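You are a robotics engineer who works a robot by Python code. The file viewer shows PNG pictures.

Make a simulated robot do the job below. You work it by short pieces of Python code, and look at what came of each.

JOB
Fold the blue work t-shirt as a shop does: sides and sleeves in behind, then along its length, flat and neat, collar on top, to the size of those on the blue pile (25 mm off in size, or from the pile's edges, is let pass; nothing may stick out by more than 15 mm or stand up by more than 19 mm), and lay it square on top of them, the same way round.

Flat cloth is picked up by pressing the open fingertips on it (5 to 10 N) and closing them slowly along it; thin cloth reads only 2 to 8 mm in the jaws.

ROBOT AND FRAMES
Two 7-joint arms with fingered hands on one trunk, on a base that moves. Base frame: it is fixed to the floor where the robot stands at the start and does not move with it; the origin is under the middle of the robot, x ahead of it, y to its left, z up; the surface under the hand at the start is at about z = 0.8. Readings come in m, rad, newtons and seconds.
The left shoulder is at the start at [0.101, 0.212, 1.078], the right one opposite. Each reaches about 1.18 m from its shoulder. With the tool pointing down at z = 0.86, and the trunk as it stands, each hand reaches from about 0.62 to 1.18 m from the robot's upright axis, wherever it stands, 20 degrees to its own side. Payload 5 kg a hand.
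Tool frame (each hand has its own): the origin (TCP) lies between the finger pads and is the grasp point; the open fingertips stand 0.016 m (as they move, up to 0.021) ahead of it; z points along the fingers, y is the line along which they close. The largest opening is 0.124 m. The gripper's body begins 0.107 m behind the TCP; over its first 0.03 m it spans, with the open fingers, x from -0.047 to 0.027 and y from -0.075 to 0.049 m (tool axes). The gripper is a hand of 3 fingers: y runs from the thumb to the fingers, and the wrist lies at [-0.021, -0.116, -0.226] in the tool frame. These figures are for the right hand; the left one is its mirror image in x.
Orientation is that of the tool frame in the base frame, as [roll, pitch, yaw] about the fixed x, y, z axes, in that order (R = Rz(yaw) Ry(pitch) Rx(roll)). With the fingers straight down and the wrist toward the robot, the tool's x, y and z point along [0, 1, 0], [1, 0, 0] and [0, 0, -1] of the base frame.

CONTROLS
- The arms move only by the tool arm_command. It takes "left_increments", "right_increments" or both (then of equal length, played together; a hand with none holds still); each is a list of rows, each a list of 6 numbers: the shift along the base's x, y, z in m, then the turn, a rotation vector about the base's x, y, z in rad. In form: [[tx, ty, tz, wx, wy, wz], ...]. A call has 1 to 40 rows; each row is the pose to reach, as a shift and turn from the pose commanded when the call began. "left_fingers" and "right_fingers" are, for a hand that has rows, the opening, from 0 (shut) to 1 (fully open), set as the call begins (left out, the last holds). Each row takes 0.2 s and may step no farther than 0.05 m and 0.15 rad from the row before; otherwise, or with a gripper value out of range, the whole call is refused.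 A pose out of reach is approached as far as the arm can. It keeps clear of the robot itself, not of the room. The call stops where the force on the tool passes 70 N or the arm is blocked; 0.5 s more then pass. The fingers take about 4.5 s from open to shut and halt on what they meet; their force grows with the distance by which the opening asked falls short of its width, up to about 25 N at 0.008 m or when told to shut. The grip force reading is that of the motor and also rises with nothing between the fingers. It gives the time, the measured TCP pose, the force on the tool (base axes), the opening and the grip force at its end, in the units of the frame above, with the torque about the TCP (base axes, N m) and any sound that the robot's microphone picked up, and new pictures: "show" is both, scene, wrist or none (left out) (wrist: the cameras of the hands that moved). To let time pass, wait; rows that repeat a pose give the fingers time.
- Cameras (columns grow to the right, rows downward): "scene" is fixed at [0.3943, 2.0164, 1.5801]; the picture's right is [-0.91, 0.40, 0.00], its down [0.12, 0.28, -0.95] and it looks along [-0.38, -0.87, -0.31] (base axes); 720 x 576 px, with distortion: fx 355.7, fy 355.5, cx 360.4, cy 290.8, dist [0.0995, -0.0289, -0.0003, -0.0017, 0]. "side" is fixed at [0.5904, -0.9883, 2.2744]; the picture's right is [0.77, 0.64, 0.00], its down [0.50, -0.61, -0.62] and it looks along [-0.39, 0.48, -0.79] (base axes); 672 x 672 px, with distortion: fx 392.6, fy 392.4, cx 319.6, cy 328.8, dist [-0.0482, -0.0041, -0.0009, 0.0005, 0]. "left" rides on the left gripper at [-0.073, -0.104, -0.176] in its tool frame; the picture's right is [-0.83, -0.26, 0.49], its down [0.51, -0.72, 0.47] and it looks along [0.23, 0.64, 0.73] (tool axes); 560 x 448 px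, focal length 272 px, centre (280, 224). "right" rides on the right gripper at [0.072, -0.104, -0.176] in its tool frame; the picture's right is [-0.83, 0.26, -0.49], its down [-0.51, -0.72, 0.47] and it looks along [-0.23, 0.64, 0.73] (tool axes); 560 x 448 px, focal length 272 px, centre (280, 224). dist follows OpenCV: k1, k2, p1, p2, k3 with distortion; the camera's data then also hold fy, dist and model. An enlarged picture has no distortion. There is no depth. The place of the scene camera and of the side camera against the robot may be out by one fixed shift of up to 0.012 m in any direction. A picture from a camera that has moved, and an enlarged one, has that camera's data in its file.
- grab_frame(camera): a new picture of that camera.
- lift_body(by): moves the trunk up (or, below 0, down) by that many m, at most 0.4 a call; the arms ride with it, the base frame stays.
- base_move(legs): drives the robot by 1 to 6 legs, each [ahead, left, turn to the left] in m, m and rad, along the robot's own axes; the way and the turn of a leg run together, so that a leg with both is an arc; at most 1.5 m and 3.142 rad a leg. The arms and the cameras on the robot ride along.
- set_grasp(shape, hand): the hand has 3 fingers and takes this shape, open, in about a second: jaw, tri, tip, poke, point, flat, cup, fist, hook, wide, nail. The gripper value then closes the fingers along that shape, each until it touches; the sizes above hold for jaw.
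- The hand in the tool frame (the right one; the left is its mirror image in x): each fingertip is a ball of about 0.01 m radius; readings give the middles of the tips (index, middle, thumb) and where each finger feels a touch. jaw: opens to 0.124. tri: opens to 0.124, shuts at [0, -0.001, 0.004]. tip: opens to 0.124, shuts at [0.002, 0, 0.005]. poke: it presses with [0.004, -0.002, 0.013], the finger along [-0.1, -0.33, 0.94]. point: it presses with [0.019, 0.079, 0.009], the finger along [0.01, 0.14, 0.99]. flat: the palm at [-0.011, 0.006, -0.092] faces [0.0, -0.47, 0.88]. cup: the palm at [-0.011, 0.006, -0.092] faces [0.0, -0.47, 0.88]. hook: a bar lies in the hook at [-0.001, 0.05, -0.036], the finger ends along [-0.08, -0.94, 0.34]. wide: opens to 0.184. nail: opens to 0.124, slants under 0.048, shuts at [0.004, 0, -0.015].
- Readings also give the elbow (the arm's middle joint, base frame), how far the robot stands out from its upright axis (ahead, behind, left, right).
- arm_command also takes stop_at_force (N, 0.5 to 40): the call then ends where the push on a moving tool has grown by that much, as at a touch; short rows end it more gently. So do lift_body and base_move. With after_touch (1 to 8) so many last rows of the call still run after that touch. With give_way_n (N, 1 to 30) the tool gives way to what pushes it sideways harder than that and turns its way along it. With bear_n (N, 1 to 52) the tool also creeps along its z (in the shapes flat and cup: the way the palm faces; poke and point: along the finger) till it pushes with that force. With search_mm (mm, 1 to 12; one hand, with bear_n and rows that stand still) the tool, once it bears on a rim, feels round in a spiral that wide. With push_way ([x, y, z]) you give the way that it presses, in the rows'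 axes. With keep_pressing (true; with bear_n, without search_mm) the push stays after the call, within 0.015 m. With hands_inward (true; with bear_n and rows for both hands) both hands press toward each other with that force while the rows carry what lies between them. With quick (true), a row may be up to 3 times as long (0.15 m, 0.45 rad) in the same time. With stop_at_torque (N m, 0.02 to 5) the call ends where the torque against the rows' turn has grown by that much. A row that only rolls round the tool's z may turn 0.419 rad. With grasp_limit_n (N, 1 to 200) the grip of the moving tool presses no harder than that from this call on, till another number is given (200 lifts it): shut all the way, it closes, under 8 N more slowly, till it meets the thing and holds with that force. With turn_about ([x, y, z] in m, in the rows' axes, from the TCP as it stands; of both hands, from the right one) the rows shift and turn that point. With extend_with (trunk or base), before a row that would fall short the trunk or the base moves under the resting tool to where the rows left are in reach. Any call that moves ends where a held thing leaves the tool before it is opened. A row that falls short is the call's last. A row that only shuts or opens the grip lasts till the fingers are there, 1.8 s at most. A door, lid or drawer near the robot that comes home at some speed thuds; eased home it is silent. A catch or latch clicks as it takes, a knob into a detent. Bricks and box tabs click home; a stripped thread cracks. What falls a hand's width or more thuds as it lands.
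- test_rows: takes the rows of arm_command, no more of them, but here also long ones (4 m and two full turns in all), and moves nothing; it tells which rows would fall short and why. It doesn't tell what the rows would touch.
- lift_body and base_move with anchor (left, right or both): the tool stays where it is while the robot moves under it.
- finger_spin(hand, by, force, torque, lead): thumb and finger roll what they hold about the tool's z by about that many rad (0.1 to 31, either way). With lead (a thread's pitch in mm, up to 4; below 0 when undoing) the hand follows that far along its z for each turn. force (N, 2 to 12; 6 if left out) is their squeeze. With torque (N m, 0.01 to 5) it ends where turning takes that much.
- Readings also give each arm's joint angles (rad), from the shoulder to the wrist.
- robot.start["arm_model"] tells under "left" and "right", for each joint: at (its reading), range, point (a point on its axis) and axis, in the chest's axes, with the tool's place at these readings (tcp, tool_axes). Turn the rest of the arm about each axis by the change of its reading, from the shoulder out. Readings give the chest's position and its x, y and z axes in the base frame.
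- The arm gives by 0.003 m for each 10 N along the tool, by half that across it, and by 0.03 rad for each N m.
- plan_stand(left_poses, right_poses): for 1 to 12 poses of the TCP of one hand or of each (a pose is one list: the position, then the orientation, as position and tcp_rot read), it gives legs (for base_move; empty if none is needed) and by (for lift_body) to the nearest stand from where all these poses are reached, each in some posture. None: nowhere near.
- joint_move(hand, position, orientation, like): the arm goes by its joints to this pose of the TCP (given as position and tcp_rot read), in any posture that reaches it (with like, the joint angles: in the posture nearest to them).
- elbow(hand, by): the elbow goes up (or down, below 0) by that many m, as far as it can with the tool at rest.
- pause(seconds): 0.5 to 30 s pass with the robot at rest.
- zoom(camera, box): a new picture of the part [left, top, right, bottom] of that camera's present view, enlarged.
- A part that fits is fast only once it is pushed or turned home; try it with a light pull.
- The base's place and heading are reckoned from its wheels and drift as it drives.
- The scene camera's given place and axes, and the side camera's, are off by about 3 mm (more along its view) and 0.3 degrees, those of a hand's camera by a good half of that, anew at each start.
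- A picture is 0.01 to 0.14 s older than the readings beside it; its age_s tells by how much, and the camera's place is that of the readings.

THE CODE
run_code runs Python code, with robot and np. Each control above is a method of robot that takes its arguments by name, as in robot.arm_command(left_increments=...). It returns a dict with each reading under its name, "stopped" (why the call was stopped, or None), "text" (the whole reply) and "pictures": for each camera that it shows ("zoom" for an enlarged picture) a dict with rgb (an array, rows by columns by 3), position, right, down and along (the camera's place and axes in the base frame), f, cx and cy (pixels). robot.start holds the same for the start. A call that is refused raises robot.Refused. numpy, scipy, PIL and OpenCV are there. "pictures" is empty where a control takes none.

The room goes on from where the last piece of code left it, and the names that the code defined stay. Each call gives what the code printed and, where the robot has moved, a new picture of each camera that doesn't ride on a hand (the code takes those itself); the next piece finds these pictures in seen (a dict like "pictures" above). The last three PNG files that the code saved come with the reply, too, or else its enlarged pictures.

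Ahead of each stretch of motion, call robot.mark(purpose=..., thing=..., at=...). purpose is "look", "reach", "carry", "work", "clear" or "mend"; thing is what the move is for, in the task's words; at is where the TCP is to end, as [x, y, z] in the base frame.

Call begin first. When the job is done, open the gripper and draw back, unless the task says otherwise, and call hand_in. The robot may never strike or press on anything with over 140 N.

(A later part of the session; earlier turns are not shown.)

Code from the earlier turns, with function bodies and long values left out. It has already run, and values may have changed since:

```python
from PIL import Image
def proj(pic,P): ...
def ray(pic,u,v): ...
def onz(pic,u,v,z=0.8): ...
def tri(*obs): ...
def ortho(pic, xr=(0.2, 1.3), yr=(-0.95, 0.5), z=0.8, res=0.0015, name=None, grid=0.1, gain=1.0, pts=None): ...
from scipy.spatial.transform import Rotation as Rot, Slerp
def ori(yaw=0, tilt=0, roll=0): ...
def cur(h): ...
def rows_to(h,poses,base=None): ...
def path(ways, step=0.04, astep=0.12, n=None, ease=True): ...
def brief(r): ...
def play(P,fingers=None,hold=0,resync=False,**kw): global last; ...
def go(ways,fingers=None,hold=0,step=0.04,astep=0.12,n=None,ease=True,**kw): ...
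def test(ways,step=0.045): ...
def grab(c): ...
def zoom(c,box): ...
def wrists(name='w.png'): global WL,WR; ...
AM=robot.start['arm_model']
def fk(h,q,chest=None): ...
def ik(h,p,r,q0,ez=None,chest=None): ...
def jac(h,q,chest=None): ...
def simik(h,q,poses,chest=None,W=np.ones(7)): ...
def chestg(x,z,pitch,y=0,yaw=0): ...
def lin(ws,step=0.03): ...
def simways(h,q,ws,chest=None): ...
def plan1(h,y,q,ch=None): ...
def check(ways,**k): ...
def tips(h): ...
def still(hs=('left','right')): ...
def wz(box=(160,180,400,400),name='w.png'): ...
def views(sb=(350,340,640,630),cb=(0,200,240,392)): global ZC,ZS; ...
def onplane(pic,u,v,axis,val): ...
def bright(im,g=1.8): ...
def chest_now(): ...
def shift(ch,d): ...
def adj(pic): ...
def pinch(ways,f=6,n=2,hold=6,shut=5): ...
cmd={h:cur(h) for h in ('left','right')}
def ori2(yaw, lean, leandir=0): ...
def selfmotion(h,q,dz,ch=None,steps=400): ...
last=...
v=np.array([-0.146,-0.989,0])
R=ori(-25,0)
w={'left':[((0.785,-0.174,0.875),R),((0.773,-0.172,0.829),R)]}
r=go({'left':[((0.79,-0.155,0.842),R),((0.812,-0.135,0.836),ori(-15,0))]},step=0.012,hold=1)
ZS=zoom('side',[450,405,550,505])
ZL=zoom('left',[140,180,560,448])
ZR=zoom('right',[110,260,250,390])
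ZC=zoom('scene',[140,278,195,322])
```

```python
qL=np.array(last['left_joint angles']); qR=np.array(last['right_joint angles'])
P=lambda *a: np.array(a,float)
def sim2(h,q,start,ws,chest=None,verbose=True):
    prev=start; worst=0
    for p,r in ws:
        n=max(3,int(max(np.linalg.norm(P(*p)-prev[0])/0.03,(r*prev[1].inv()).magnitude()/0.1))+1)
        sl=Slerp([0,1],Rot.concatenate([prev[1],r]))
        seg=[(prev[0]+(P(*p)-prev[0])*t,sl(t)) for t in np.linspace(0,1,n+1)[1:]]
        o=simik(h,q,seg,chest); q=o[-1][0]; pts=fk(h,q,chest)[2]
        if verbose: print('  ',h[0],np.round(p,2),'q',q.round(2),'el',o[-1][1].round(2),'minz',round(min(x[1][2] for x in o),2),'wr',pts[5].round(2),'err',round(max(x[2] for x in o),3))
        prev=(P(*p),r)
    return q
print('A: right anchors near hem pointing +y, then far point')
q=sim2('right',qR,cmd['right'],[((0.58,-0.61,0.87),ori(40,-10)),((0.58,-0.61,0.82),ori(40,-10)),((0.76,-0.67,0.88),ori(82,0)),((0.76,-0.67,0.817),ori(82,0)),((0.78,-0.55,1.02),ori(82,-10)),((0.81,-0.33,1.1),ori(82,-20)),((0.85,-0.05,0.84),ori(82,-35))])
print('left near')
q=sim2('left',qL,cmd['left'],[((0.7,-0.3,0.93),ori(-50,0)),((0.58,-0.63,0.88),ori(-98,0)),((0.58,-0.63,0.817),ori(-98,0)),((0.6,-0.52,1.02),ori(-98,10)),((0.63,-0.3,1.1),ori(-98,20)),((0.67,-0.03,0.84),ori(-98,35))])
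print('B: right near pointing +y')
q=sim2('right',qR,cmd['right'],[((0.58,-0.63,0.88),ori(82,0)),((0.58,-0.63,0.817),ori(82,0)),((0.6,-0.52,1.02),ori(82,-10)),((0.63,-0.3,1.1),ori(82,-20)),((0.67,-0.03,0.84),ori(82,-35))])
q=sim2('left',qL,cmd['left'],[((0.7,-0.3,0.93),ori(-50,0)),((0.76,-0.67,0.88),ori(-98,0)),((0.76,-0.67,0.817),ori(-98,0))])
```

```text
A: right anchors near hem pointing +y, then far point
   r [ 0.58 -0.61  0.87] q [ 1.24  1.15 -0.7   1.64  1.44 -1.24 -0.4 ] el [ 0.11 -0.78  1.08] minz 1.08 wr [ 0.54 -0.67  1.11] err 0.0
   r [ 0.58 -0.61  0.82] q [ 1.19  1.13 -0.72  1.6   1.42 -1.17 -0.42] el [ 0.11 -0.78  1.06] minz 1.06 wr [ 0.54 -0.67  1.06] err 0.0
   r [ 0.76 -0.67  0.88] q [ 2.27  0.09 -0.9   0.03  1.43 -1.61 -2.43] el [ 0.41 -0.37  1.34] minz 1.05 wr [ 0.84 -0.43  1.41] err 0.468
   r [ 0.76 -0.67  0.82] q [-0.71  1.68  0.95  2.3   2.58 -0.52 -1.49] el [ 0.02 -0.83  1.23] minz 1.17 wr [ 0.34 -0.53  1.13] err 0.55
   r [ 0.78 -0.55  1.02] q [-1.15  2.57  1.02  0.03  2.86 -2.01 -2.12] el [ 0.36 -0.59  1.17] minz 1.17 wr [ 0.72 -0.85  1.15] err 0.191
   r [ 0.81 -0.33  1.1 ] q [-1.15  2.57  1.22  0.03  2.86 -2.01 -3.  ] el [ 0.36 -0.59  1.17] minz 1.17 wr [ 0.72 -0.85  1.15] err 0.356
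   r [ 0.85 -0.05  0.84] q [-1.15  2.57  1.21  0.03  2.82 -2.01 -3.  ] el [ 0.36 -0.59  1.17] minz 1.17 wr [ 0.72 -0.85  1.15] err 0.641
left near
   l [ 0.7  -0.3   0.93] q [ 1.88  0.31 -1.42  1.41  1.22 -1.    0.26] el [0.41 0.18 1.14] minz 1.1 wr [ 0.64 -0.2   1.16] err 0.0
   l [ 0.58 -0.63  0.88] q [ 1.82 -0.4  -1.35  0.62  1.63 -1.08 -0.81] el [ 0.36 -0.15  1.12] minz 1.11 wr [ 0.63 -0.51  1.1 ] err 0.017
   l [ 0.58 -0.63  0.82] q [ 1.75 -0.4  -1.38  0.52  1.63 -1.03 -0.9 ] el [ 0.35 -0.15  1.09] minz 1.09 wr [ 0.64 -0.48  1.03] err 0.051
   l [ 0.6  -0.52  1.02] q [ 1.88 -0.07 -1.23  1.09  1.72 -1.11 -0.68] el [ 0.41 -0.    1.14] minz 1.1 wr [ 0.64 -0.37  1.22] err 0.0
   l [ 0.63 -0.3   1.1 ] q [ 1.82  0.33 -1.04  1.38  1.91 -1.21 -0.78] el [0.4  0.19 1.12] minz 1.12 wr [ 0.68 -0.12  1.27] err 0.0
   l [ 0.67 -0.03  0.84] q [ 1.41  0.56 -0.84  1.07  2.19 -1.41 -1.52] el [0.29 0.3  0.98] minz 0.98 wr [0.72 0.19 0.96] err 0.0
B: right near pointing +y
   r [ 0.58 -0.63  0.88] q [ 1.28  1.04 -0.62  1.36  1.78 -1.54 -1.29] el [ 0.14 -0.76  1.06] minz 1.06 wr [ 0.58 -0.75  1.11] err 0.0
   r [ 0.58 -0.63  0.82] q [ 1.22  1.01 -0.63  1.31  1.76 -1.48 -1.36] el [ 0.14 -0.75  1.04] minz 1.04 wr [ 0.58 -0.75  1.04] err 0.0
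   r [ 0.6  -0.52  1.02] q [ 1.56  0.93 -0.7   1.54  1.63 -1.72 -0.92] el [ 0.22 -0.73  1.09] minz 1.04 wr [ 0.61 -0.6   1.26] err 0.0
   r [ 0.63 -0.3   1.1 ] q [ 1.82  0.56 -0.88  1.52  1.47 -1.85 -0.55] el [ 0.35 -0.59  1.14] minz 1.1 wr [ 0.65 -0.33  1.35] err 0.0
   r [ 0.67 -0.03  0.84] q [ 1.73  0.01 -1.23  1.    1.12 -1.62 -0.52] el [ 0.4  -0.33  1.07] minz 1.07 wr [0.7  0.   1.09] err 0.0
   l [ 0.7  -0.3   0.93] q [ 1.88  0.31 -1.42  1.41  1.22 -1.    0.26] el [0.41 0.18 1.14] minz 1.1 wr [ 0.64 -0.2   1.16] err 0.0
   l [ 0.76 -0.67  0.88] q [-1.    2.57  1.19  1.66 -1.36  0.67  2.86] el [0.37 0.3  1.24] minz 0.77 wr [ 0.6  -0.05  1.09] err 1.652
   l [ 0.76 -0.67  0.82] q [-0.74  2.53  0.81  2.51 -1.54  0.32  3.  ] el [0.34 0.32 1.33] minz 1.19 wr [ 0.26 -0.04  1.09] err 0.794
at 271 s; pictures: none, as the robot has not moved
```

```python
B0=np.array(last['robot x, y, heading'],float); CH0=chest_now()
def chest_at(bx,by,hd,dz=0):
    Rz=Rot.from_euler('z',np.radians(hd)-B0[2]).as_matrix()
    c=CH0[0]-np.r_[B0[:2],0]
    return Rz@c+np.r_[bx,by,dz], Rz@CH0[1]
def simpath(h,q,start,ws,chest):
    prev=start; E=[]; err=0; Q=[]
    for p,r in ws:
        n=max(3,int(max(np.linalg.norm(P(*p)-prev[0])/0.04,(r*prev[1].inv()).magnitude()/0.12))+1)
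        sl=Slerp([0,1],Rot.concatenate([prev[1],r]))
        seg=[(prev[0]+(P(*p)-prev[0])*t,sl(t)) for t in np.linspace(0,1,n+1)[1:]]
        o=simik(h,q,seg,chest); q=o[-1][0]; E+=[x[1] for x in o]; Q+=[x[0] for x in o]; err=max(err,max(x[2] for x in o))
        prev=(P(*p),r)
        if err>0.02: break
    Q=np.array(Q); rg=np.array(AM[h]['range'])
    marg=np.minimum(Q-rg[:,0],rg[:,1]-Q)
    return err,np.array(E),marg.min(0),q
def foldways(x0,y0,yaw,sg):
    p0=P(x0,y0,0)
    return [(tuple(p0+[0,0,0.89]),ori(yaw,0)),(tuple(p0+[0,0,0.817]),ori(yaw,0)),(tuple(p0-0.12*v+[0,0,0.98]),ori(yaw,sg*5)),(tuple(p0-0.33*v+[0,0,1.09]),ori(yaw,sg*15)),(tuple(p0-0.64*v+[0,0,0.84]),ori(yaw,sg*30))]
res=[]
for name,(lp,rp) in dict(A=((0.58,-0.635),(0.765,-0.665)),B=((0.765,-0.665),(0.58,-0.635))).items():
  for bx in (-0.08,-0.02,0.04):
    for by in (-0.14,-0.22):
      for hd in (0,-10,-20):
        ch=chest_at(bx,by,hd)
        for yl,yr in ((-98,82),(-80,65)):
            out=[]
            for h,q,pp,yaw,sg in (('left',qL,lp,yl,1),('right',qR,rp,yr,-1)):
                s=fk(h,q,ch)[:2]
                out.append(simpath(h,q,s,foldways(*pp,yaw,sg),ch))
            if max(out[0][0],out[1][0])<0.003:
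                E=out[1][1]; m=(E[:,1]<-0.52)&(E[:,0]<0.44)
                print(name,bx,by,hd,yl,'Lmarg',out[0][2].min().round(2),out[0][2].argmin(),'Lel minz',out[0][1][:,2].min().round(2),'Rmarg',out[1][2].min().round(2),out[1][2].argmin(),'Rel minz',E[m,2].min().round(2),'miny',E[:,1].min().round(2))
```

```text
A -0.02 -0.14 0 -98 Lmarg 0.1 1 Lel minz 0.99 Rmarg 0.21 5 Rel minz 1.04 miny -0.73
A -0.02 -0.14 0 -80 Lmarg 0.14 1 Lel minz 1.01 Rmarg 0.28 5 Rel minz 1.04 miny -0.74
A 0.04 -0.14 0 -98 Lmarg 0.14 1 Lel minz 1.0 Rmarg 0.21 5 Rel minz 1.04 miny -0.76
A 0.04 -0.14 0 -80 Lmarg 0.16 1 Lel minz 1.03 Rmarg 0.27 5 Rel minz 1.05 miny -0.77
A 0.04 -0.14 -10 -98 Lmarg 0.35 1 Lel minz 1.07 Rmarg 0.18 1 Rel minz 1.02 miny -0.77
A 0.04 -0.14 -10 -80 Lmarg 0.32 3 Lel minz 1.07 Rmarg 0.19 1 Rel minz 1.02 miny -0.77
A 0.04 -0.22 0 -98 Lmarg 0.32 1 Lel minz 1.03 Rmarg 0.24 5 Rel minz 1.03 miny -0.83
A 0.04 -0.22 0 -80 Lmarg 0.34 1 Lel minz 1.06 Rmarg 0.28 5 Rel minz 1.03 miny -0.85
B -0.08 -0.22 -10 -80 Lmarg 0.14 1 Lel minz 1.02 Rmarg 0.08 1 Rel minz 1.0 miny -0.86
B -0.02 -0.14 -10 -80 Lmarg 0.0 1 Lel minz 1.0 Rmarg 0.26 5 Rel minz 1.03 miny -0.81
B -0.02 -0.14 -20 -98 Lmarg 0.25 1 Lel minz 1.03 Rmarg 0.11 1 Rel minz 0.99 miny -0.81
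B -0.02 -0.14 -20 -80 Lmarg 0.38 1 Lel minz 1.04 Rmarg 0.12 1 Rel minz 0.99 miny -0.81
B -0.02 -0.22 0 -80 Lmarg 0.01 1 Lel minz 1.0 Rmarg 0.26 5 Rel minz 1.08 miny -0.9
B -0.02 -0.22 -10 -98 Lmarg 0.22 1 Lel minz 1.03 Rmarg 0.16 1 Rel minz 1.01 miny -0.87
B -0.02 -0.22 -10 -80 Lmarg 0.32 1 Lel minz 1.02 Rmarg 0.17 1 Rel minz 1.02 miny -0.88
B 0.04 -0.14 -10 -98 Lmarg 0.08 1 Lel minz 1.0 Rmarg 0.23 5 Rel minz 1.05 miny -0.81
B 0.04 -0.14 -10 -80 Lmarg 0.19 1 Lel minz 1.01 Rmarg 0.26 5 Rel minz 1.07 miny -0.83
B 0.04 -0.14 -20 -98 Lmarg 0.4 1 Lel minz 1.04 Rmarg 0.18 1 Rel minz 1.0 miny -0.81
B 0.04 -0.14 -20 -80 Lmarg 0.41 4 Lel minz 1.07 Rmarg 0.19 1 Rel minz 1.0 miny -0.81
B 0.04 -0.22 0 -98 Lmarg 0.06 1 Lel minz 1.01 Rmarg 0.24 5 Rel minz 1.08 miny -0.91
B 0.04 -0.22 0 -80 Lmarg 0.15 1 Lel minz 0.99 Rmarg 0.24 5 Rel minz 1.08 miny -0.91
B 0.04 -0.22 -10 -98 Lmarg 0.34 1 Lel minz 1.02 Rmarg 0.22 1 Rel minz 1.03 miny -0.89
B 0.04 -0.22 -10 -80 Lmarg 0.4 1 Lel minz 1.03 Rmarg 0.23 1 Rel minz 1.05 miny -0.9
B 0.04 -0.22 -20 -98 Lmarg 0.37 4 Lel minz 1.07 Rmarg 0.02 1 Rel minz 0.98 miny -0.89
B 0.04 -0.22 -20 -80 Lmarg 0.23 4 Lel minz 1.08 Rmarg 0.03 1 Rel minz 0.99 miny -0.89
at 271 s; pictures: none, as the robot has not moved
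```

```python
robot.mark(purpose='mend',thing='blue work t-shirt (near side fold)',at=[0.582,-0.595,0.82])
RA=ori(35,-8)
w={'right':[((0.60,-0.60,0.875),ori(25,-12)),((0.582,-0.592,0.83),RA)]}
if check(w,step=0.03):
    r=go(w,fingers=0.08,step=0.03)
    r=play(still(['right']),hold=5,bear_n=6,push_way=[0,0,-1],resync=True)
    print(r['right_elbow'])
    p=cmd['right'][0]
    r=play({'right':[(p+v*d,cmd['right'][1]) for d in (0.004,0.008,0.012,0.012)]},bear_n=6,push_way=[0,0,-1],keep_pressing=True,resync=True)
    robot.mark(purpose='mend',thing='blue work t-shirt (near sleeve)',at=[0.58,-0.13,0.96])
    RL=ori(-10,0)
    w={'left':[((0.755,-0.145,0.90),RL),((0.665,-0.14,0.965),RL),((0.58,-0.13,0.962),RL)]}
    print(check(w,step=0.025)); r=go(w,step=0.025,hold=1)
views((350,350,630,630),(110,270,210,350))
ortho(adj(ZS),(0.45,1.0),(-0.75,0.1),z=0.803,res=0.001,name='a.png',grid=0.05,gain=1.7)
Image.fromarray(bright(ZC['rgb'],1.4)).save('b.png')
wrists()
```

```text
right elbow end [ 0.1  -0.78  1.06] minz 1.06 y -0.78 -0.72 q [ 1.18  1.14 -0.72  1.66  1.38 -1.12 -0.28] err 0.0
t 273.8 stopped None
left [0.8117, -0.1343, 0.833] [-3.136, -0.007, 1.316] F [0.1, -0.2, 0.1] gap 0.0 grip 7.3
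right [0.5818, -0.5924, 0.8276] [-3.004, 0.0, 2.186] F [0.0, -0.1, 0.3] gap 0.0101 grip 0.1
t 275.9 stopped None
left [0.8114, -0.1342, 0.8331] [-3.138, -0.007, 1.316] F [0.0, -0.2, 0.3] gap 0.0 grip 7.8
right [0.5822, -0.5919, 0.8181] [-3.007, 0.0, 2.184] F [-0.2, -0.3, 5.7] gap 0.0101 grip 0.1
[0.0999, -0.7792, 1.0601]
t 277.3 stopped None
left [0.8114, -0.134, 0.8332] [-3.138, -0.007, 1.316] F [0.0, -0.4, 0.2] gap 0.0 grip 7.6
right [0.5809, -0.6029, 0.8186] [-3.009, -0.002, 2.185] F [0.4, 1.7, 6.4] gap 0.0097 grip 0.0
left elbow end [0.34 0.33 1.15] minz 1.1 y 0.22 0.33 q [ 1.87  0.66 -1.42  2.03  0.85 -1.42  1.2 ] err 0.0
True
t 281.5 stopped None
left [0.5795, -0.1287, 0.9595] [-3.138, -0.007, 1.4] F [0.3, 0.2, -0.1] gap 0.0 grip 7.8
right [0.581, -0.6041, 0.8182] [-3.007, -0.002, 2.183] F [-0.1, -0.4, 6.0] gap 0.0115 grip 5.5
at 283 s; pictures: scene, side, a.png, b.png, w.png
```

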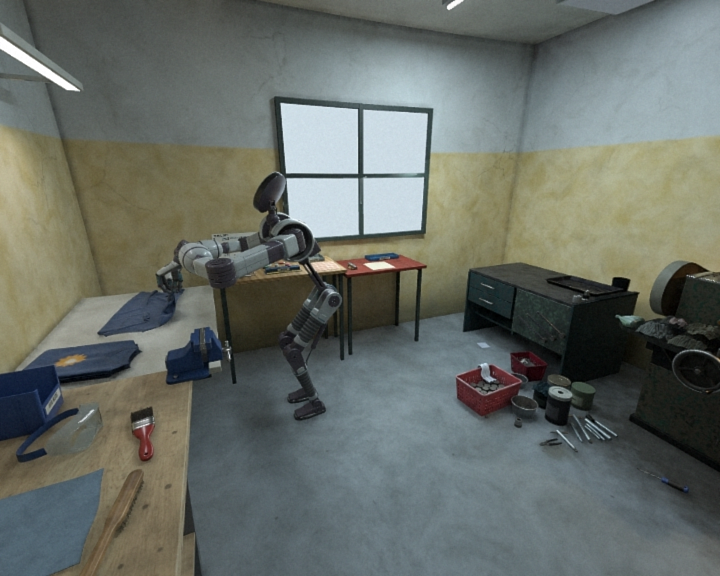

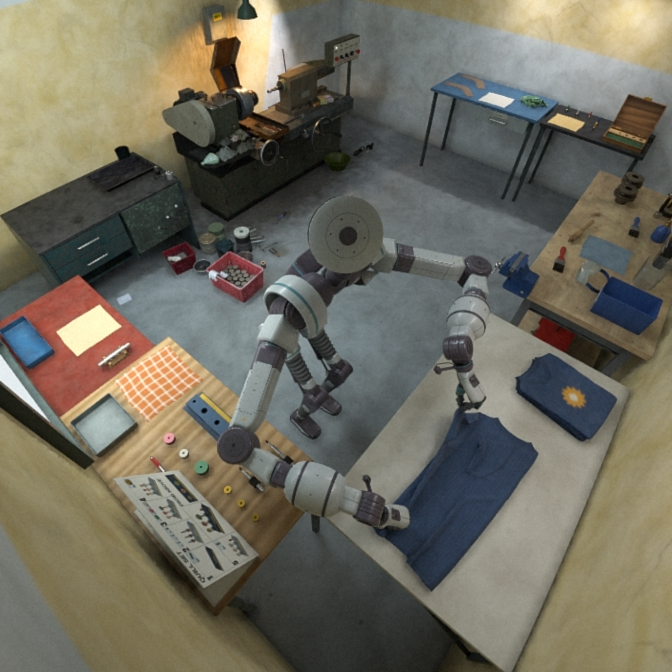

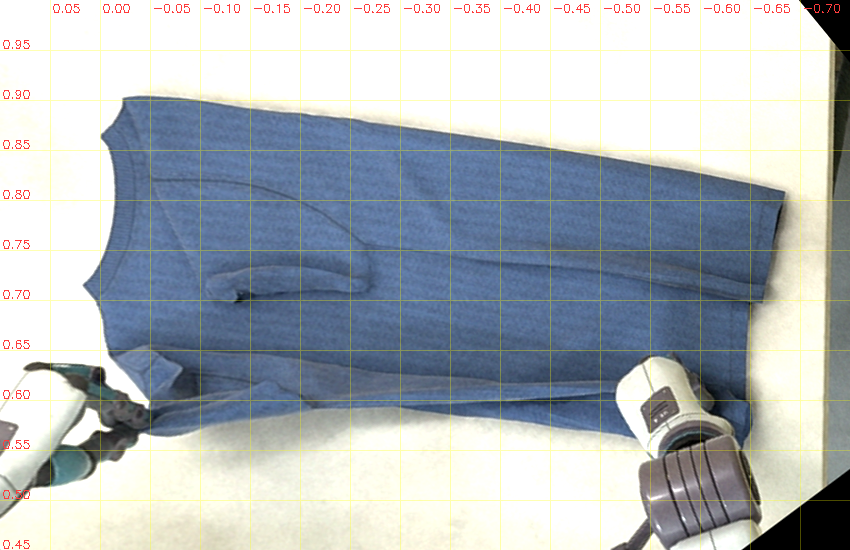

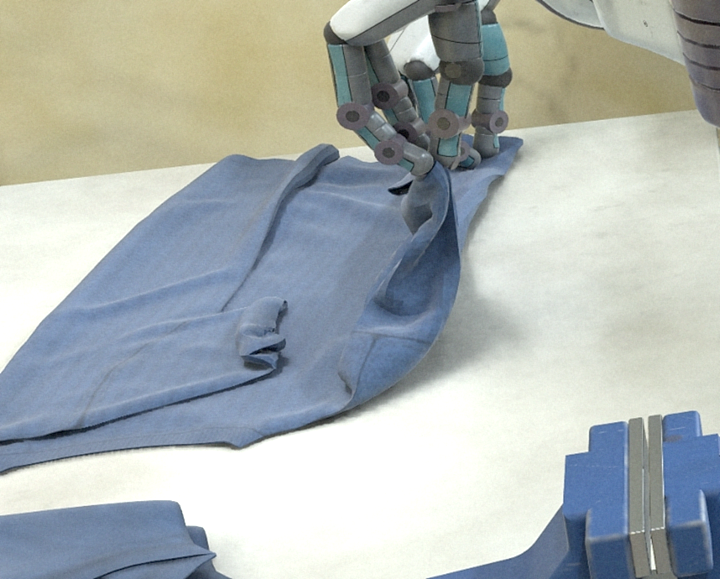

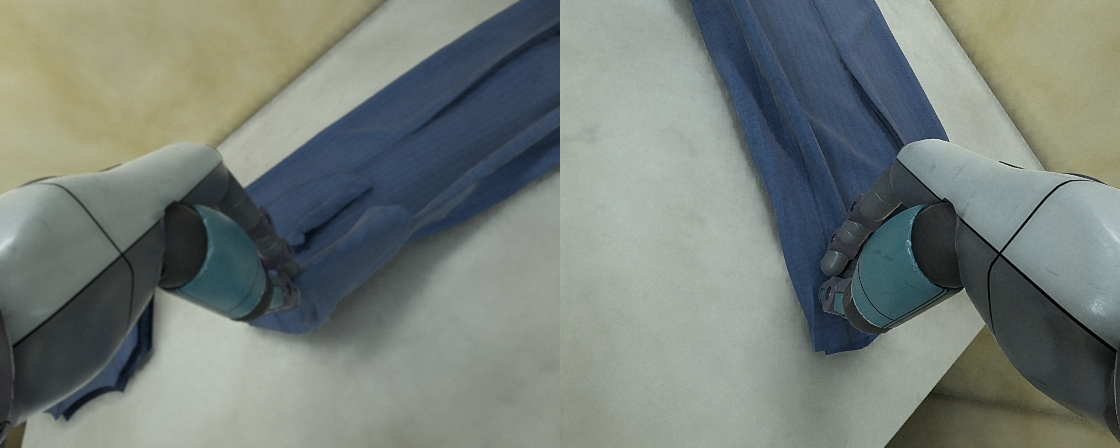

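```python
ZS=zoom('side',[460,415,530,485]); Image.fromarray(bright(ZS['rgb'],1.9)).save('a.png')
ZC=zoom('scene',[128,300,168,332]); Image.fromarray(bright(ZC['rgb'],1.6)).save('b.png')
ZL=zoom('left',[270,150,420,270]); Image.fromarray(bright(ZL['rgb'],1.9)).save('c.png')
print(last['right_fingertips'], last['right_finger_gap'], last['right_grip_force'])
```

```text
[[0.0092, 0.015, 0.0046], [-0.0149, 0.0148, 0.005], [-0.0002, -0.0154, 0.0037]] 0.0115 5.5
at 283 s; pictures: a.png, b.png, c.png
```

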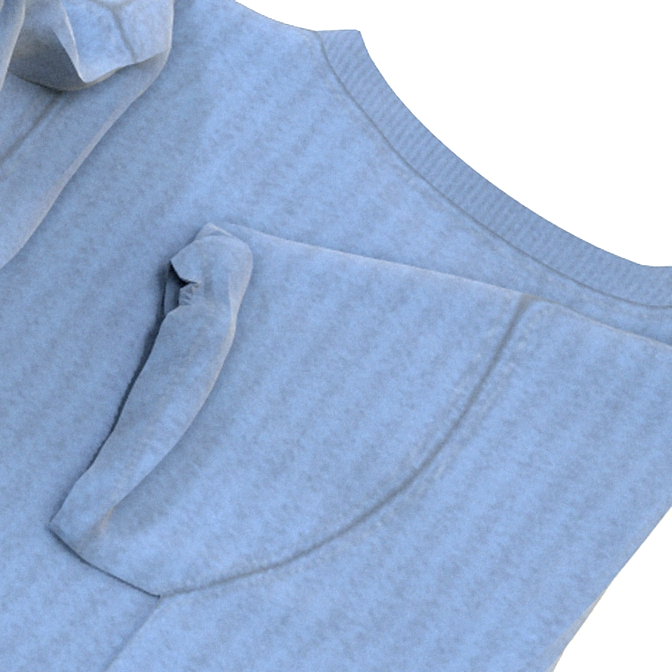

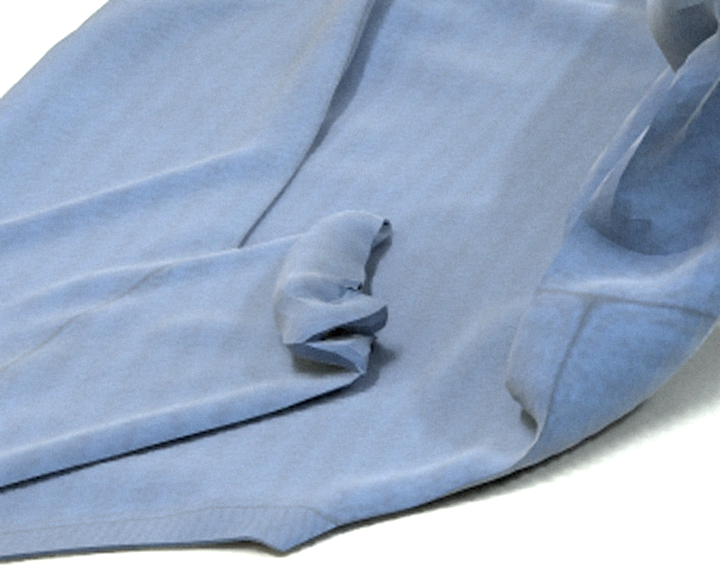

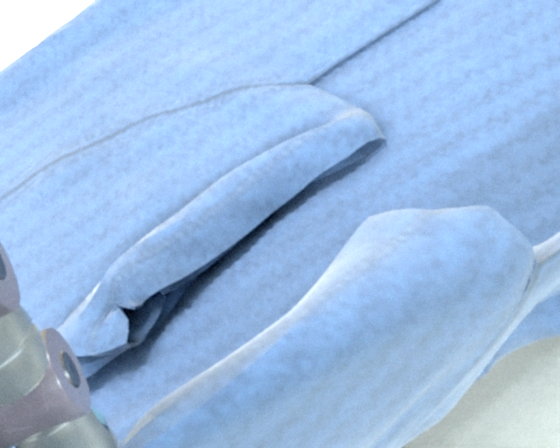

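```python
S,C=adj(ZS),adj(ZC)
print('mouth',tri((S,188,285),(C,358,290),(ZL,135,310)))
print('K',tri((S,52,527),(C,388,222),(ZL,385,140)))
print('bend top end',tri((S,250,255),(C,285,342)))
print('lower bend',tri((S,210,225),(C,362,374)))
for p in [(250,265),(232,340),(165,445),(105,520),(170,262),(160,330),(100,450)]: print(p,onz(S,*p,0.822).round(3))
print('near shoulder',tri((S,165,60),(C,535,445)))
qL=np.array(last['left_joint angles']); qR=np.array(last['right_joint angles'])
q=sim2('right',qR,cmd['right'],[((0.60,-0.58,0.87),ori(40,-5)),((0.75,-0.25,0.89),ori(80,0)),((0.755,-0.17,0.826),ori(82,0)),((0.68,-0.16,0.826),ori(82,0))])
print([p.round(2) for p in fk('right',q)[2]])
print([p.round(2) for p in fk('left',qL)[2]])
```

```text
mouth (array([ 0.7045, -0.1545,  0.8251]), array([0.0037, 0.0007, 0.0032]))
K (array([ 0.7073, -0.2713,  0.8079]), array([0.0027, 0.0008, 0.0027]))
bend top end (array([ 0.7221, -0.1204,  0.8218]), array([0.0007, 0.0007]))
lower bend (array([ 0.7025, -0.1121,  0.81  ]), array([0.0012, 0.0012]))
(250, 265) [ 0.723 -0.125  0.822]
(232, 340) [ 0.731 -0.16   0.822]
(165, 445) [ 0.729 -0.218  0.822]
(105, 520) [ 0.724 -0.261  0.822]
(170, 262) [ 0.697 -0.145  0.822]
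(160, 330) [ 0.706 -0.175  0.822]
(100, 450) [ 0.71  -0.236  0.822]
near shoulder (array([ 0.6518, -0.0484,  0.8002]), array([0.0044, 0.0044]))
   r [ 0.6  -0.58  0.87] q [ 1.23  1.12 -0.69  1.64  1.44 -1.16 -0.38] el [ 0.11 -0.78  1.07] minz 1.06 wr [ 0.54 -0.66  1.1 ] err 0.0
   r [ 0.75 -0.25  0.89] q [ 1.6   0.44 -0.86  1.14  1.48 -1.39 -0.92] el [ 0.35 -0.54  1.04] minz 1.02 wr [ 0.75 -0.37  1.12] err 0.0
   r [ 0.76 -0.17  0.83] q [ 1.57  0.31 -0.91  1.03  1.43 -1.31 -0.96] el [ 0.36 -0.48  1.02] minz 1.02 wr [ 0.76 -0.29  1.05] err 0.0
   r [ 0.68 -0.16  0.83] q [ 1.48  0.42 -0.92  1.35  1.4  -1.29 -0.78] el [ 0.33 -0.53  0.99] minz 0.99 wr [ 0.68 -0.28  1.05] err 0.0
[array([-0.06, -0.27,  1.22]), array([-0.06, -0.35,  1.22]), array([ 0.05, -0.41,  1.15]), array([ 0.33, -0.53,  0.99]), array([ 0.45, -0.46,  0.99]), array([ 0.68, -0.28,  1.05]), array([ 0.69, -0.24,  1.01])]
[array([-0.05, -0.01,  1.22]), array([-0.05,  0.07,  1.22]), array([0.06, 0.16, 1.2 ]), array([0.34, 0.33, 1.15]), array([0.41, 0.2 , 1.16]), array([ 0.47, -0.09,  1.19]), array([ 0.5 , -0.1 ,  1.14])]
at 283 s; pictures: none, as the robot has not moved
```

```python
robot.mark(purpose='mend',thing='blue work t-shirt (far sleeve cuff)',at=[0.682,-0.163,0.828])
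cmd['right']=cur('right')
RB=ori(84,0)
# first come off the hem without opening on it
w={'right':[((0.585,-0.598,0.86),ori(36,-7)),((0.66,-0.46,0.93),ori(58,-3))]}
print(check(w,step=0.04)); r=go(w,step=0.04,fingers=0.12)
w={'right':[((0.755,-0.22,0.90),RB),((0.757,-0.168,0.85),RB),((0.752,-0.167,0.828),RB)]}
print(check(w,step=0.035)); r=go(w,step=0.035,fingers=0.35)
print(r['right_elbow'],r['right_fingertips'])
z=cmd['right'][0][2]+(0.8265-r['right_position'][2])
r=go({'right':[((0.735,-0.166,z),RB),((0.684,-0.163,z),RB)]},step=0.009)
ZS=zoom('side',[455,410,545,500]); Image.fromarray(bright(ZS['rgb'],1.7)).save('a.png')
ZC=zoom('scene',[118,295,168,335]); Image.fromarray(bright(ZC['rgb'],1.6)).save('b.png')
ZR=zoom('right',[140,160,420,384]); Image.fromarray(bright(ZR['rgb'],1.7)).save('c.png')
```

```text
right elbow end [ 0.22 -0.71  1.05] minz 1.05 y -0.78 -0.71 q [ 1.44  0.87 -0.74  1.54  1.48 -1.36 -0.57] err 0.0
True
t 284.9 stopped None
left [0.5797, -0.129, 0.9593] [-3.138, -0.007, 1.4] F [0.2, 0.1, -0.1] gap 0.0 grip 7.8
right [0.6593, -0.4606, 0.9265] [-3.08, 0.002, 2.587] F [-0.1, 0.0, 0.5] gap 0.0122 grip 0.0
right elbow end [ 0.36 -0.47  1.02] minz 1.02 y -0.7 -0.47 q [ 1.58  0.3  -0.91  1.03  1.44 -1.33 -0.99] err 0.0
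True
t 288.4 stopped None
left [0.5795, -0.1294, 0.9591] [-3.138, -0.007, 1.4] F [0.3, 0.2, -0.1] gap 0.0 grip 7.5
right [0.751, -0.1676, 0.8239] [3.141, 0.0, 3.033] F [-0.1, 0.1, 1.1] gap 0.0407 grip 0.1
[0.36, -0.474, 1.0141] [[0.0082, 0.0314, 0.0047], [-0.015, 0.0321, 0.0048], [-0.0011, -0.0337, 0.0036]]
t 290.9 stopped None
left [0.5796, -0.1292, 0.959] [-3.138, -0.007, 1.4] F [0.2, 0.2, -0.1] gap 0.0 grip 7.8
right [0.6833, -0.1632, 0.8265] [-3.14, 0.002, 3.04] F [-0.1, 0.0, 0.6] gap 0.0407 grip 0.2
at 291 s; pictures: scene, side, a.png, b.png, c.png
```

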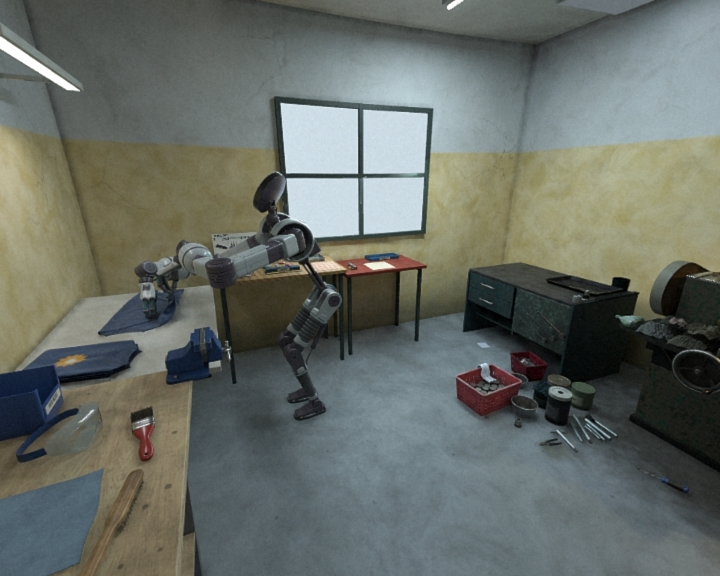

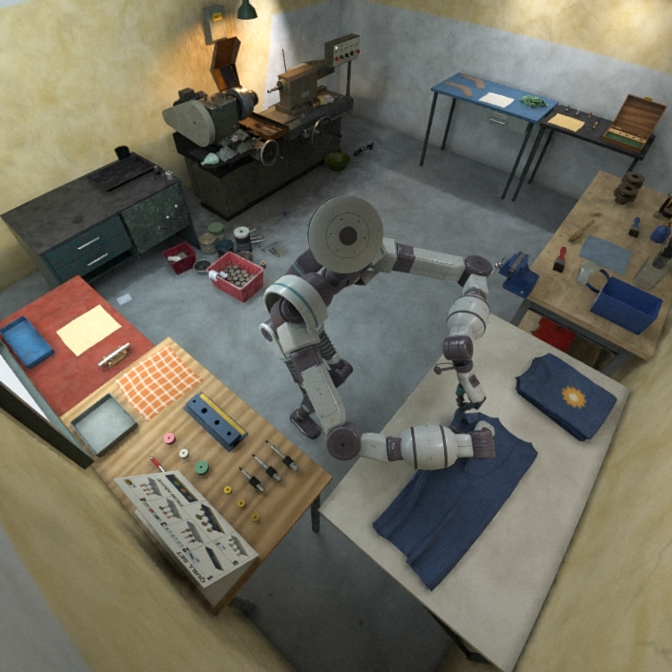

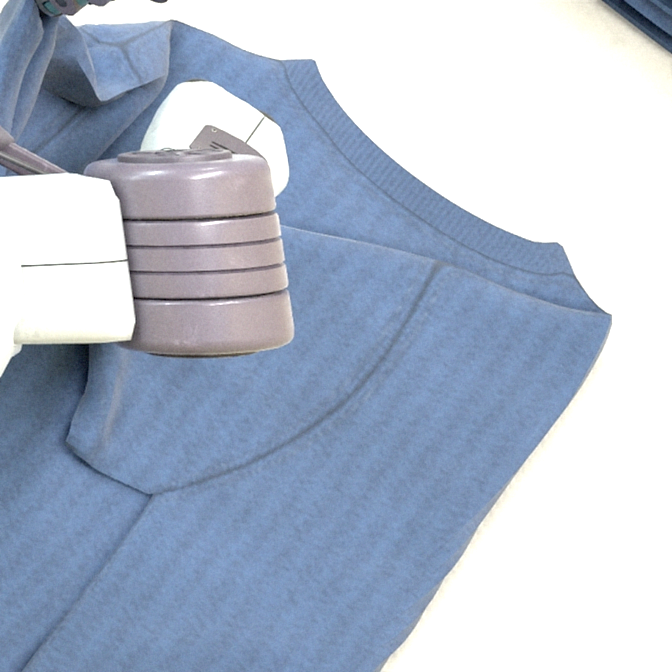

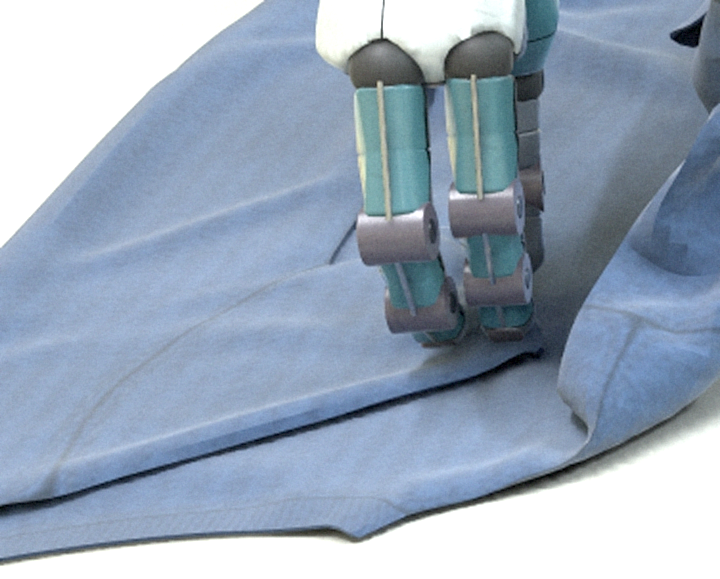

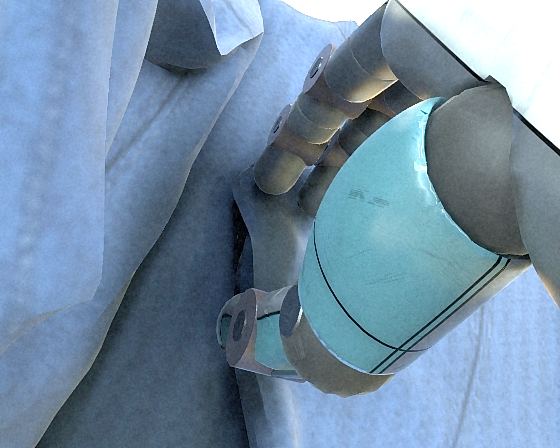

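```python
robot.mark(purpose='clear',thing='blue work t-shirt',at=[0.76,-0.46,0.91])
w={'right':[((0.683,-0.164,0.85),RB),((0.72,-0.27,0.91),RB),((0.76,-0.46,0.91),ori(75,0))]}
if check(w,step=0.035): r=go(w,step=0.035,fingers=0.6)
views((350,350,630,630),(110,270,210,350))
ortho(adj(ZS),(0.45,1.0),(-0.75,0.1),z=0.803,res=0.001,name='a.png',grid=0.05,gain=1.7)
Image.fromarray(bright(ZC['rgb'],1.4)).save('b.png')
wrists()
```

```text
right elbow end [ 0.31 -0.62  1.07] minz 0.99 y -0.62 -0.52 q [ 1.62  0.63 -0.77  1.    1.56 -1.49 -1.11] err 0.0
at 291 s; pictures: a.png, b.png, w.png
```

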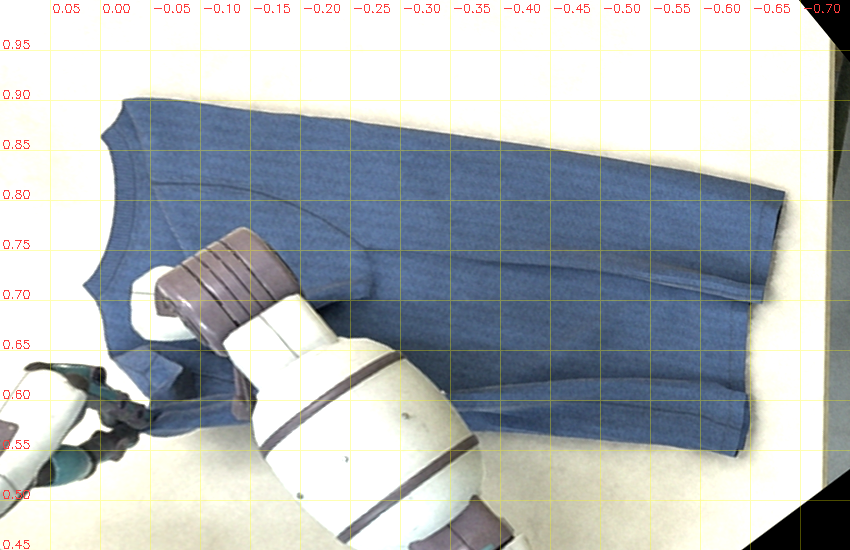

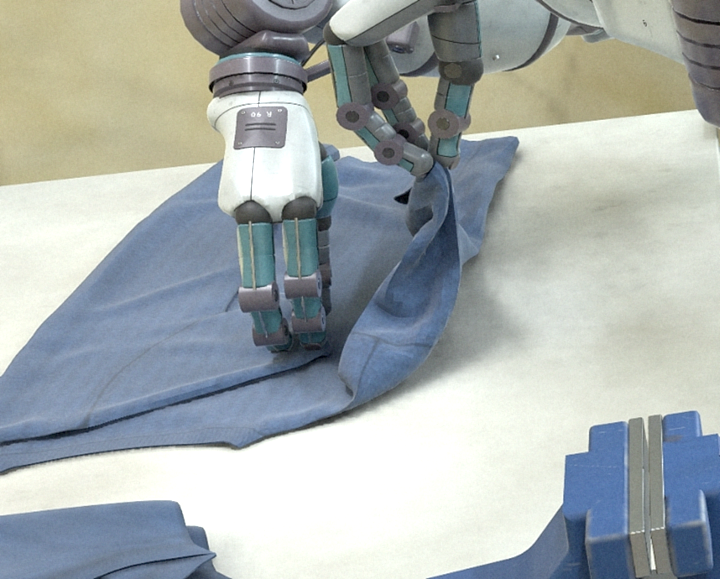

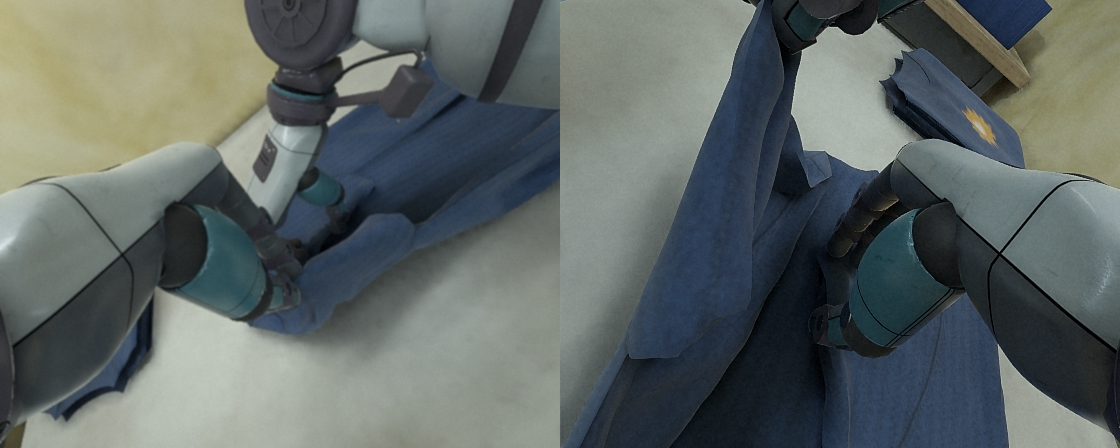

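```python
ZR=zoom('right',[170,90,340,226]); Image.fromarray(bright(ZR['rgb'],2.0)).save('c.png')
ZS=zoom('side',[450,395,510,455]); Image.fromarray(bright(ZS['rgb'],1.7)).save('a.png')
ZC=zoom('scene',[140,290,185,335]); Image.fromarray(bright(ZC['rgb'],1.6)).save('b.png')
```

```text
at 291 s; pictures: c.png, a.png, b.png
```

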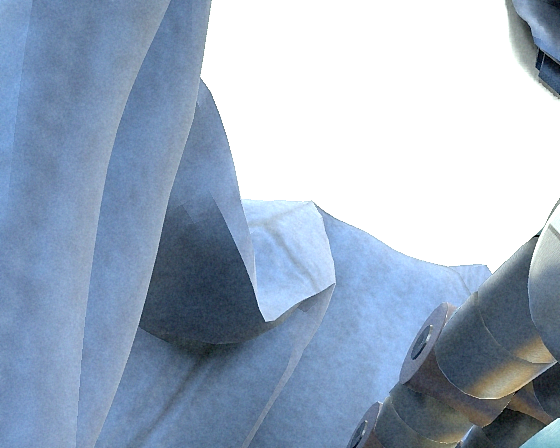

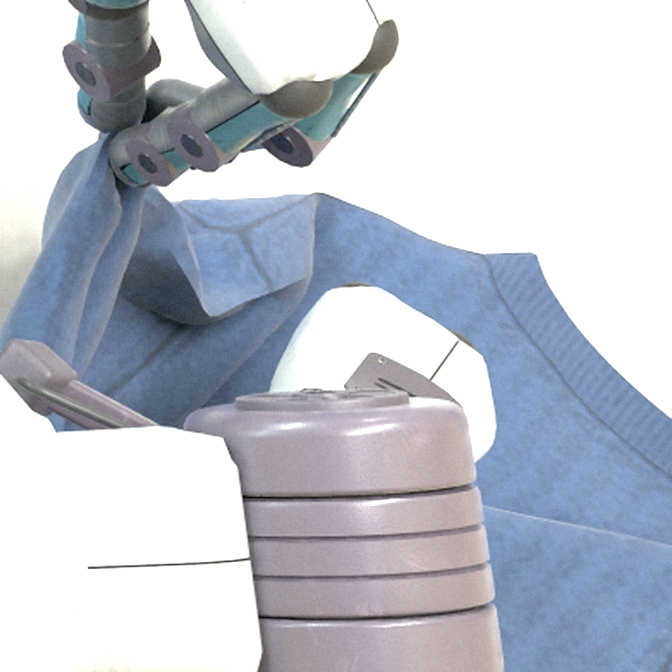

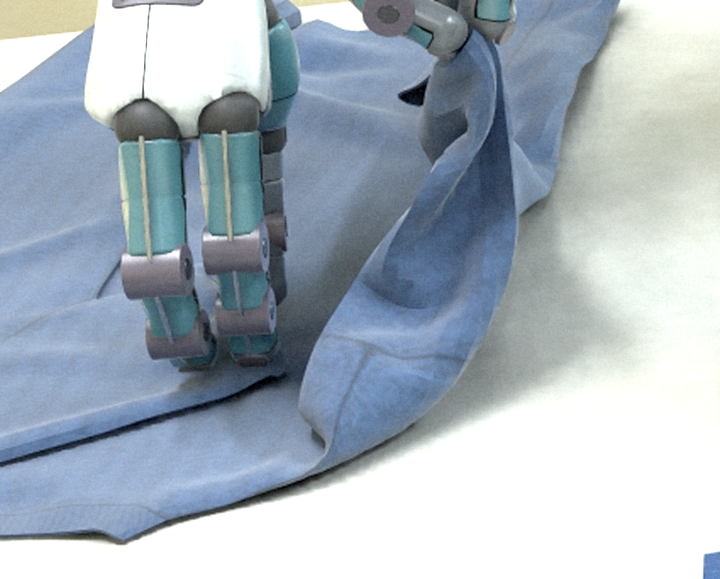

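```python
robot.mark(purpose='clear',thing='blue work t-shirt',at=[0.77,-0.50,0.90])
w={'right':[((0.69,-0.168,0.865),RB),((0.735,-0.26,0.92),RB),((0.77,-0.50,0.90),ori(65,-5))]}
check(w,step=0.035); r=go(w,step=0.035,fingers=0.6); print(r['right_elbow'])
robot.mark(purpose='work',thing='blue work t-shirt (near sleeve)',at=[0.575,-0.165,0.975])
r=go({'left':[((0.575,-0.165,0.975),RL)]},step=0.015,hold=1)
views((350,350,630,630),(110,270,210,350))
ortho(adj(ZS),(0.45,1.0),(-0.75,0.1),z=0.803,res=0.001,name='a.png',grid=0.05,gain=1.7)
ZC=zoom('scene',[125,280,190,335]); Image.fromarray(bright(ZC['rgb'],1.5)).save('b.png')
wrists()
```

```text
right elbow end [ 0.31 -0.63  1.07] minz 0.99 y -0.63 -0.52 q [ 1.63  0.65 -0.8   0.98  1.47 -1.44 -0.98] err 0.0
t 294.3 stopped None
left [0.5796, -0.1292, 0.9589] [-3.138, -0.007, 1.4] F [0.2, 0.0, 0.0] gap 0.0 grip 8.1
right [0.7695, -0.5009, 0.8956] [-3.056, -0.002, 2.71] F [-0.1, -0.3, 0.5] gap 0.0731 grip 0.0
[0.311, -0.6242, 1.0699]
t 295.7 stopped None
left [0.5747, -0.1647, 0.9723] [-3.138, -0.009, 1.4] F [0.1, 0.4, 0.0] gap 0.0 grip 8.2
right [0.7695, -0.5007, 0.896] [-3.054, 0.0, 2.712] F [0.0, -0.1, 0.3] gap 0.0731 grip 0.0
at 296 s; pictures: scene, side, a.png, b.png, w.png
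```

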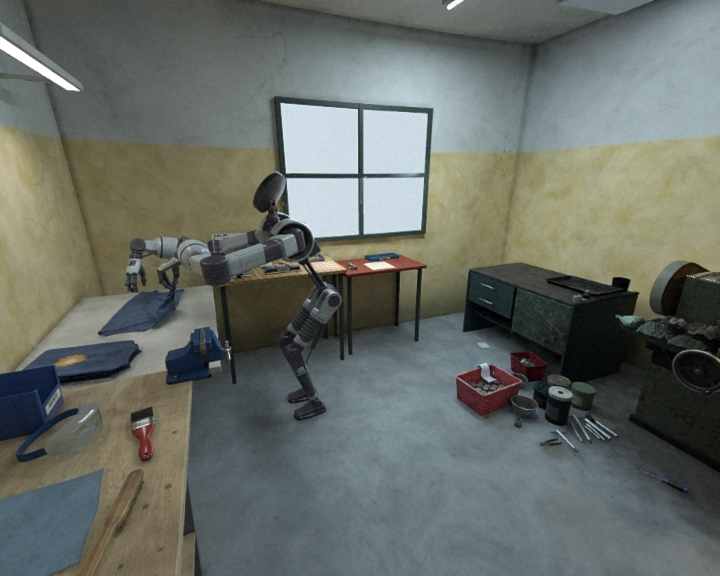

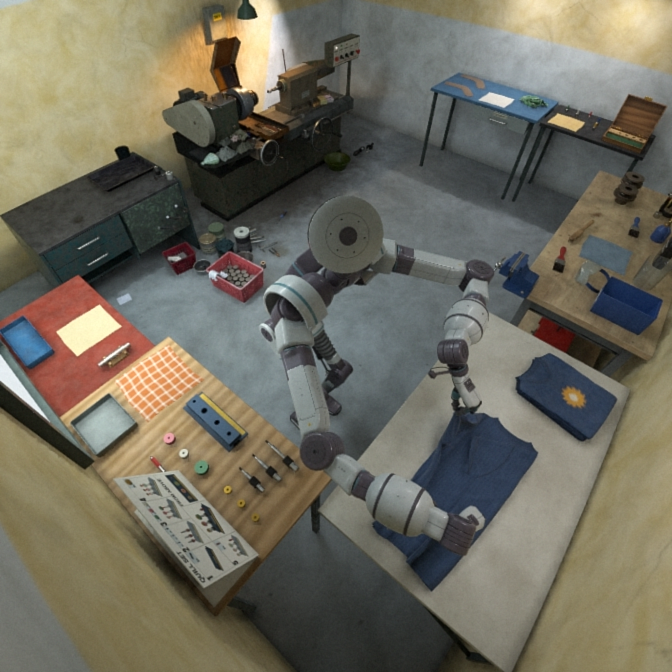

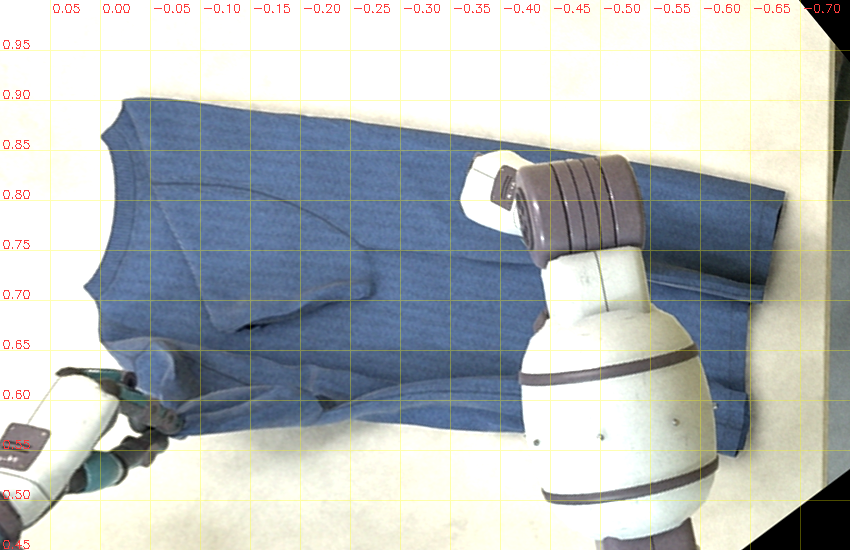

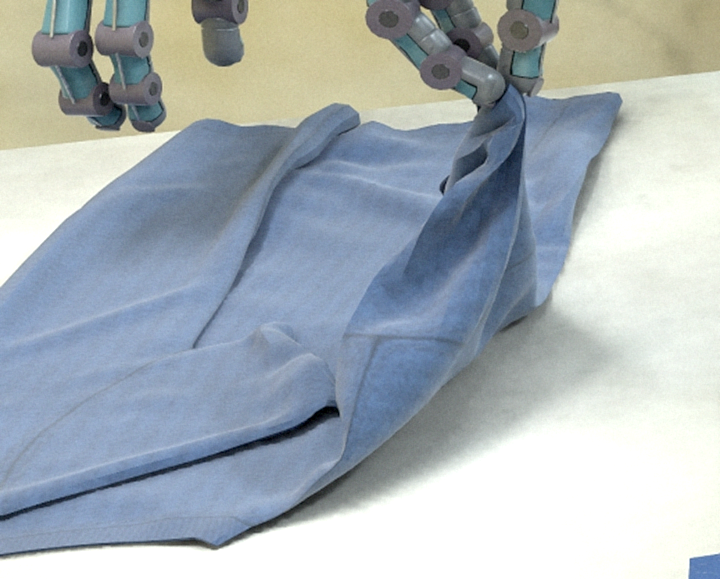

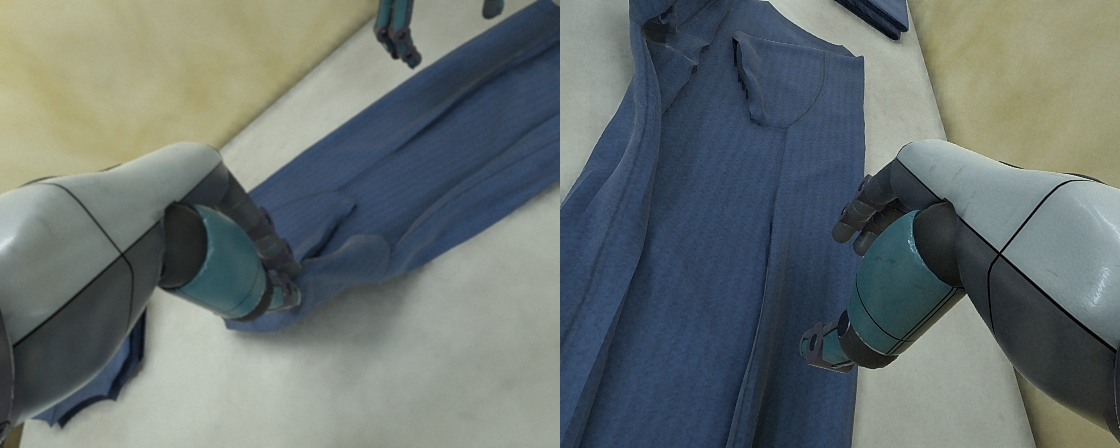

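```python
robot.mark(purpose='work',thing='blue work t-shirt (near sleeve)',at=[0.787,-0.156,0.832])
w={'left':[((0.56,-0.138,0.945),RL)]}
r=go(w,step=0.015)
ZS=zoom('side',[350,350,630,630]); ortho(adj(ZS),(0.45,1.0),(-0.75,0.1),z=0.803,res=0.001,name='c.png',grid=0.05,gain=1.7)
w={'left':[((0.625,-0.138,0.957),RL),((0.705,-0.148,0.897),RL),((0.785,-0.156,0.834),RL)]}
print(check(w,step=0.02)); r=go(w,step=0.02,hold=1)
views((350,350,630,630),(110,270,210,350))
ortho(adj(ZS),(0.45,1.0),(-0.75,0.1),z=0.803,res=0.001,name='a.png',grid=0.05,gain=1.7)
ZC=zoom('scene',[115,285,180,338]); Image.fromarray(bright(ZC['rgb'],1.5)).save('b.png')
wrists()
```

```text
t 297.6 stopped None
left [0.5593, -0.1374, 0.9416] [-3.138, -0.007, 1.4] F [0.2, 0.1, 0.0] gap 0.0 grip 8.0
right [0.7696, -0.5008, 0.896] [-3.054, 0.0, 2.711] F [-0.3, 0.2, 0.3] gap 0.0731 grip 0.1
left elbow end [0.39 0.22 1.1 ] minz 1.1 y 0.22 0.33 q [ 1.8   0.4  -1.48  1.33  0.83 -1.05  0.92] err 0.0
True
t 301.9 stopped None
left [0.7846, -0.1555, 0.831] [-3.136, -0.007, 1.4] F [-0.2, -0.1, 0.2] gap 0.0 grip 8.4
right [0.7695, -0.5007, 0.8957] [-3.054, 0.0, 2.712] F [-0.2, -0.2, 0.4] gap 0.0731 grip 0.1
at 302 s; pictures: scene, side, a.png, b.png, w.png
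```

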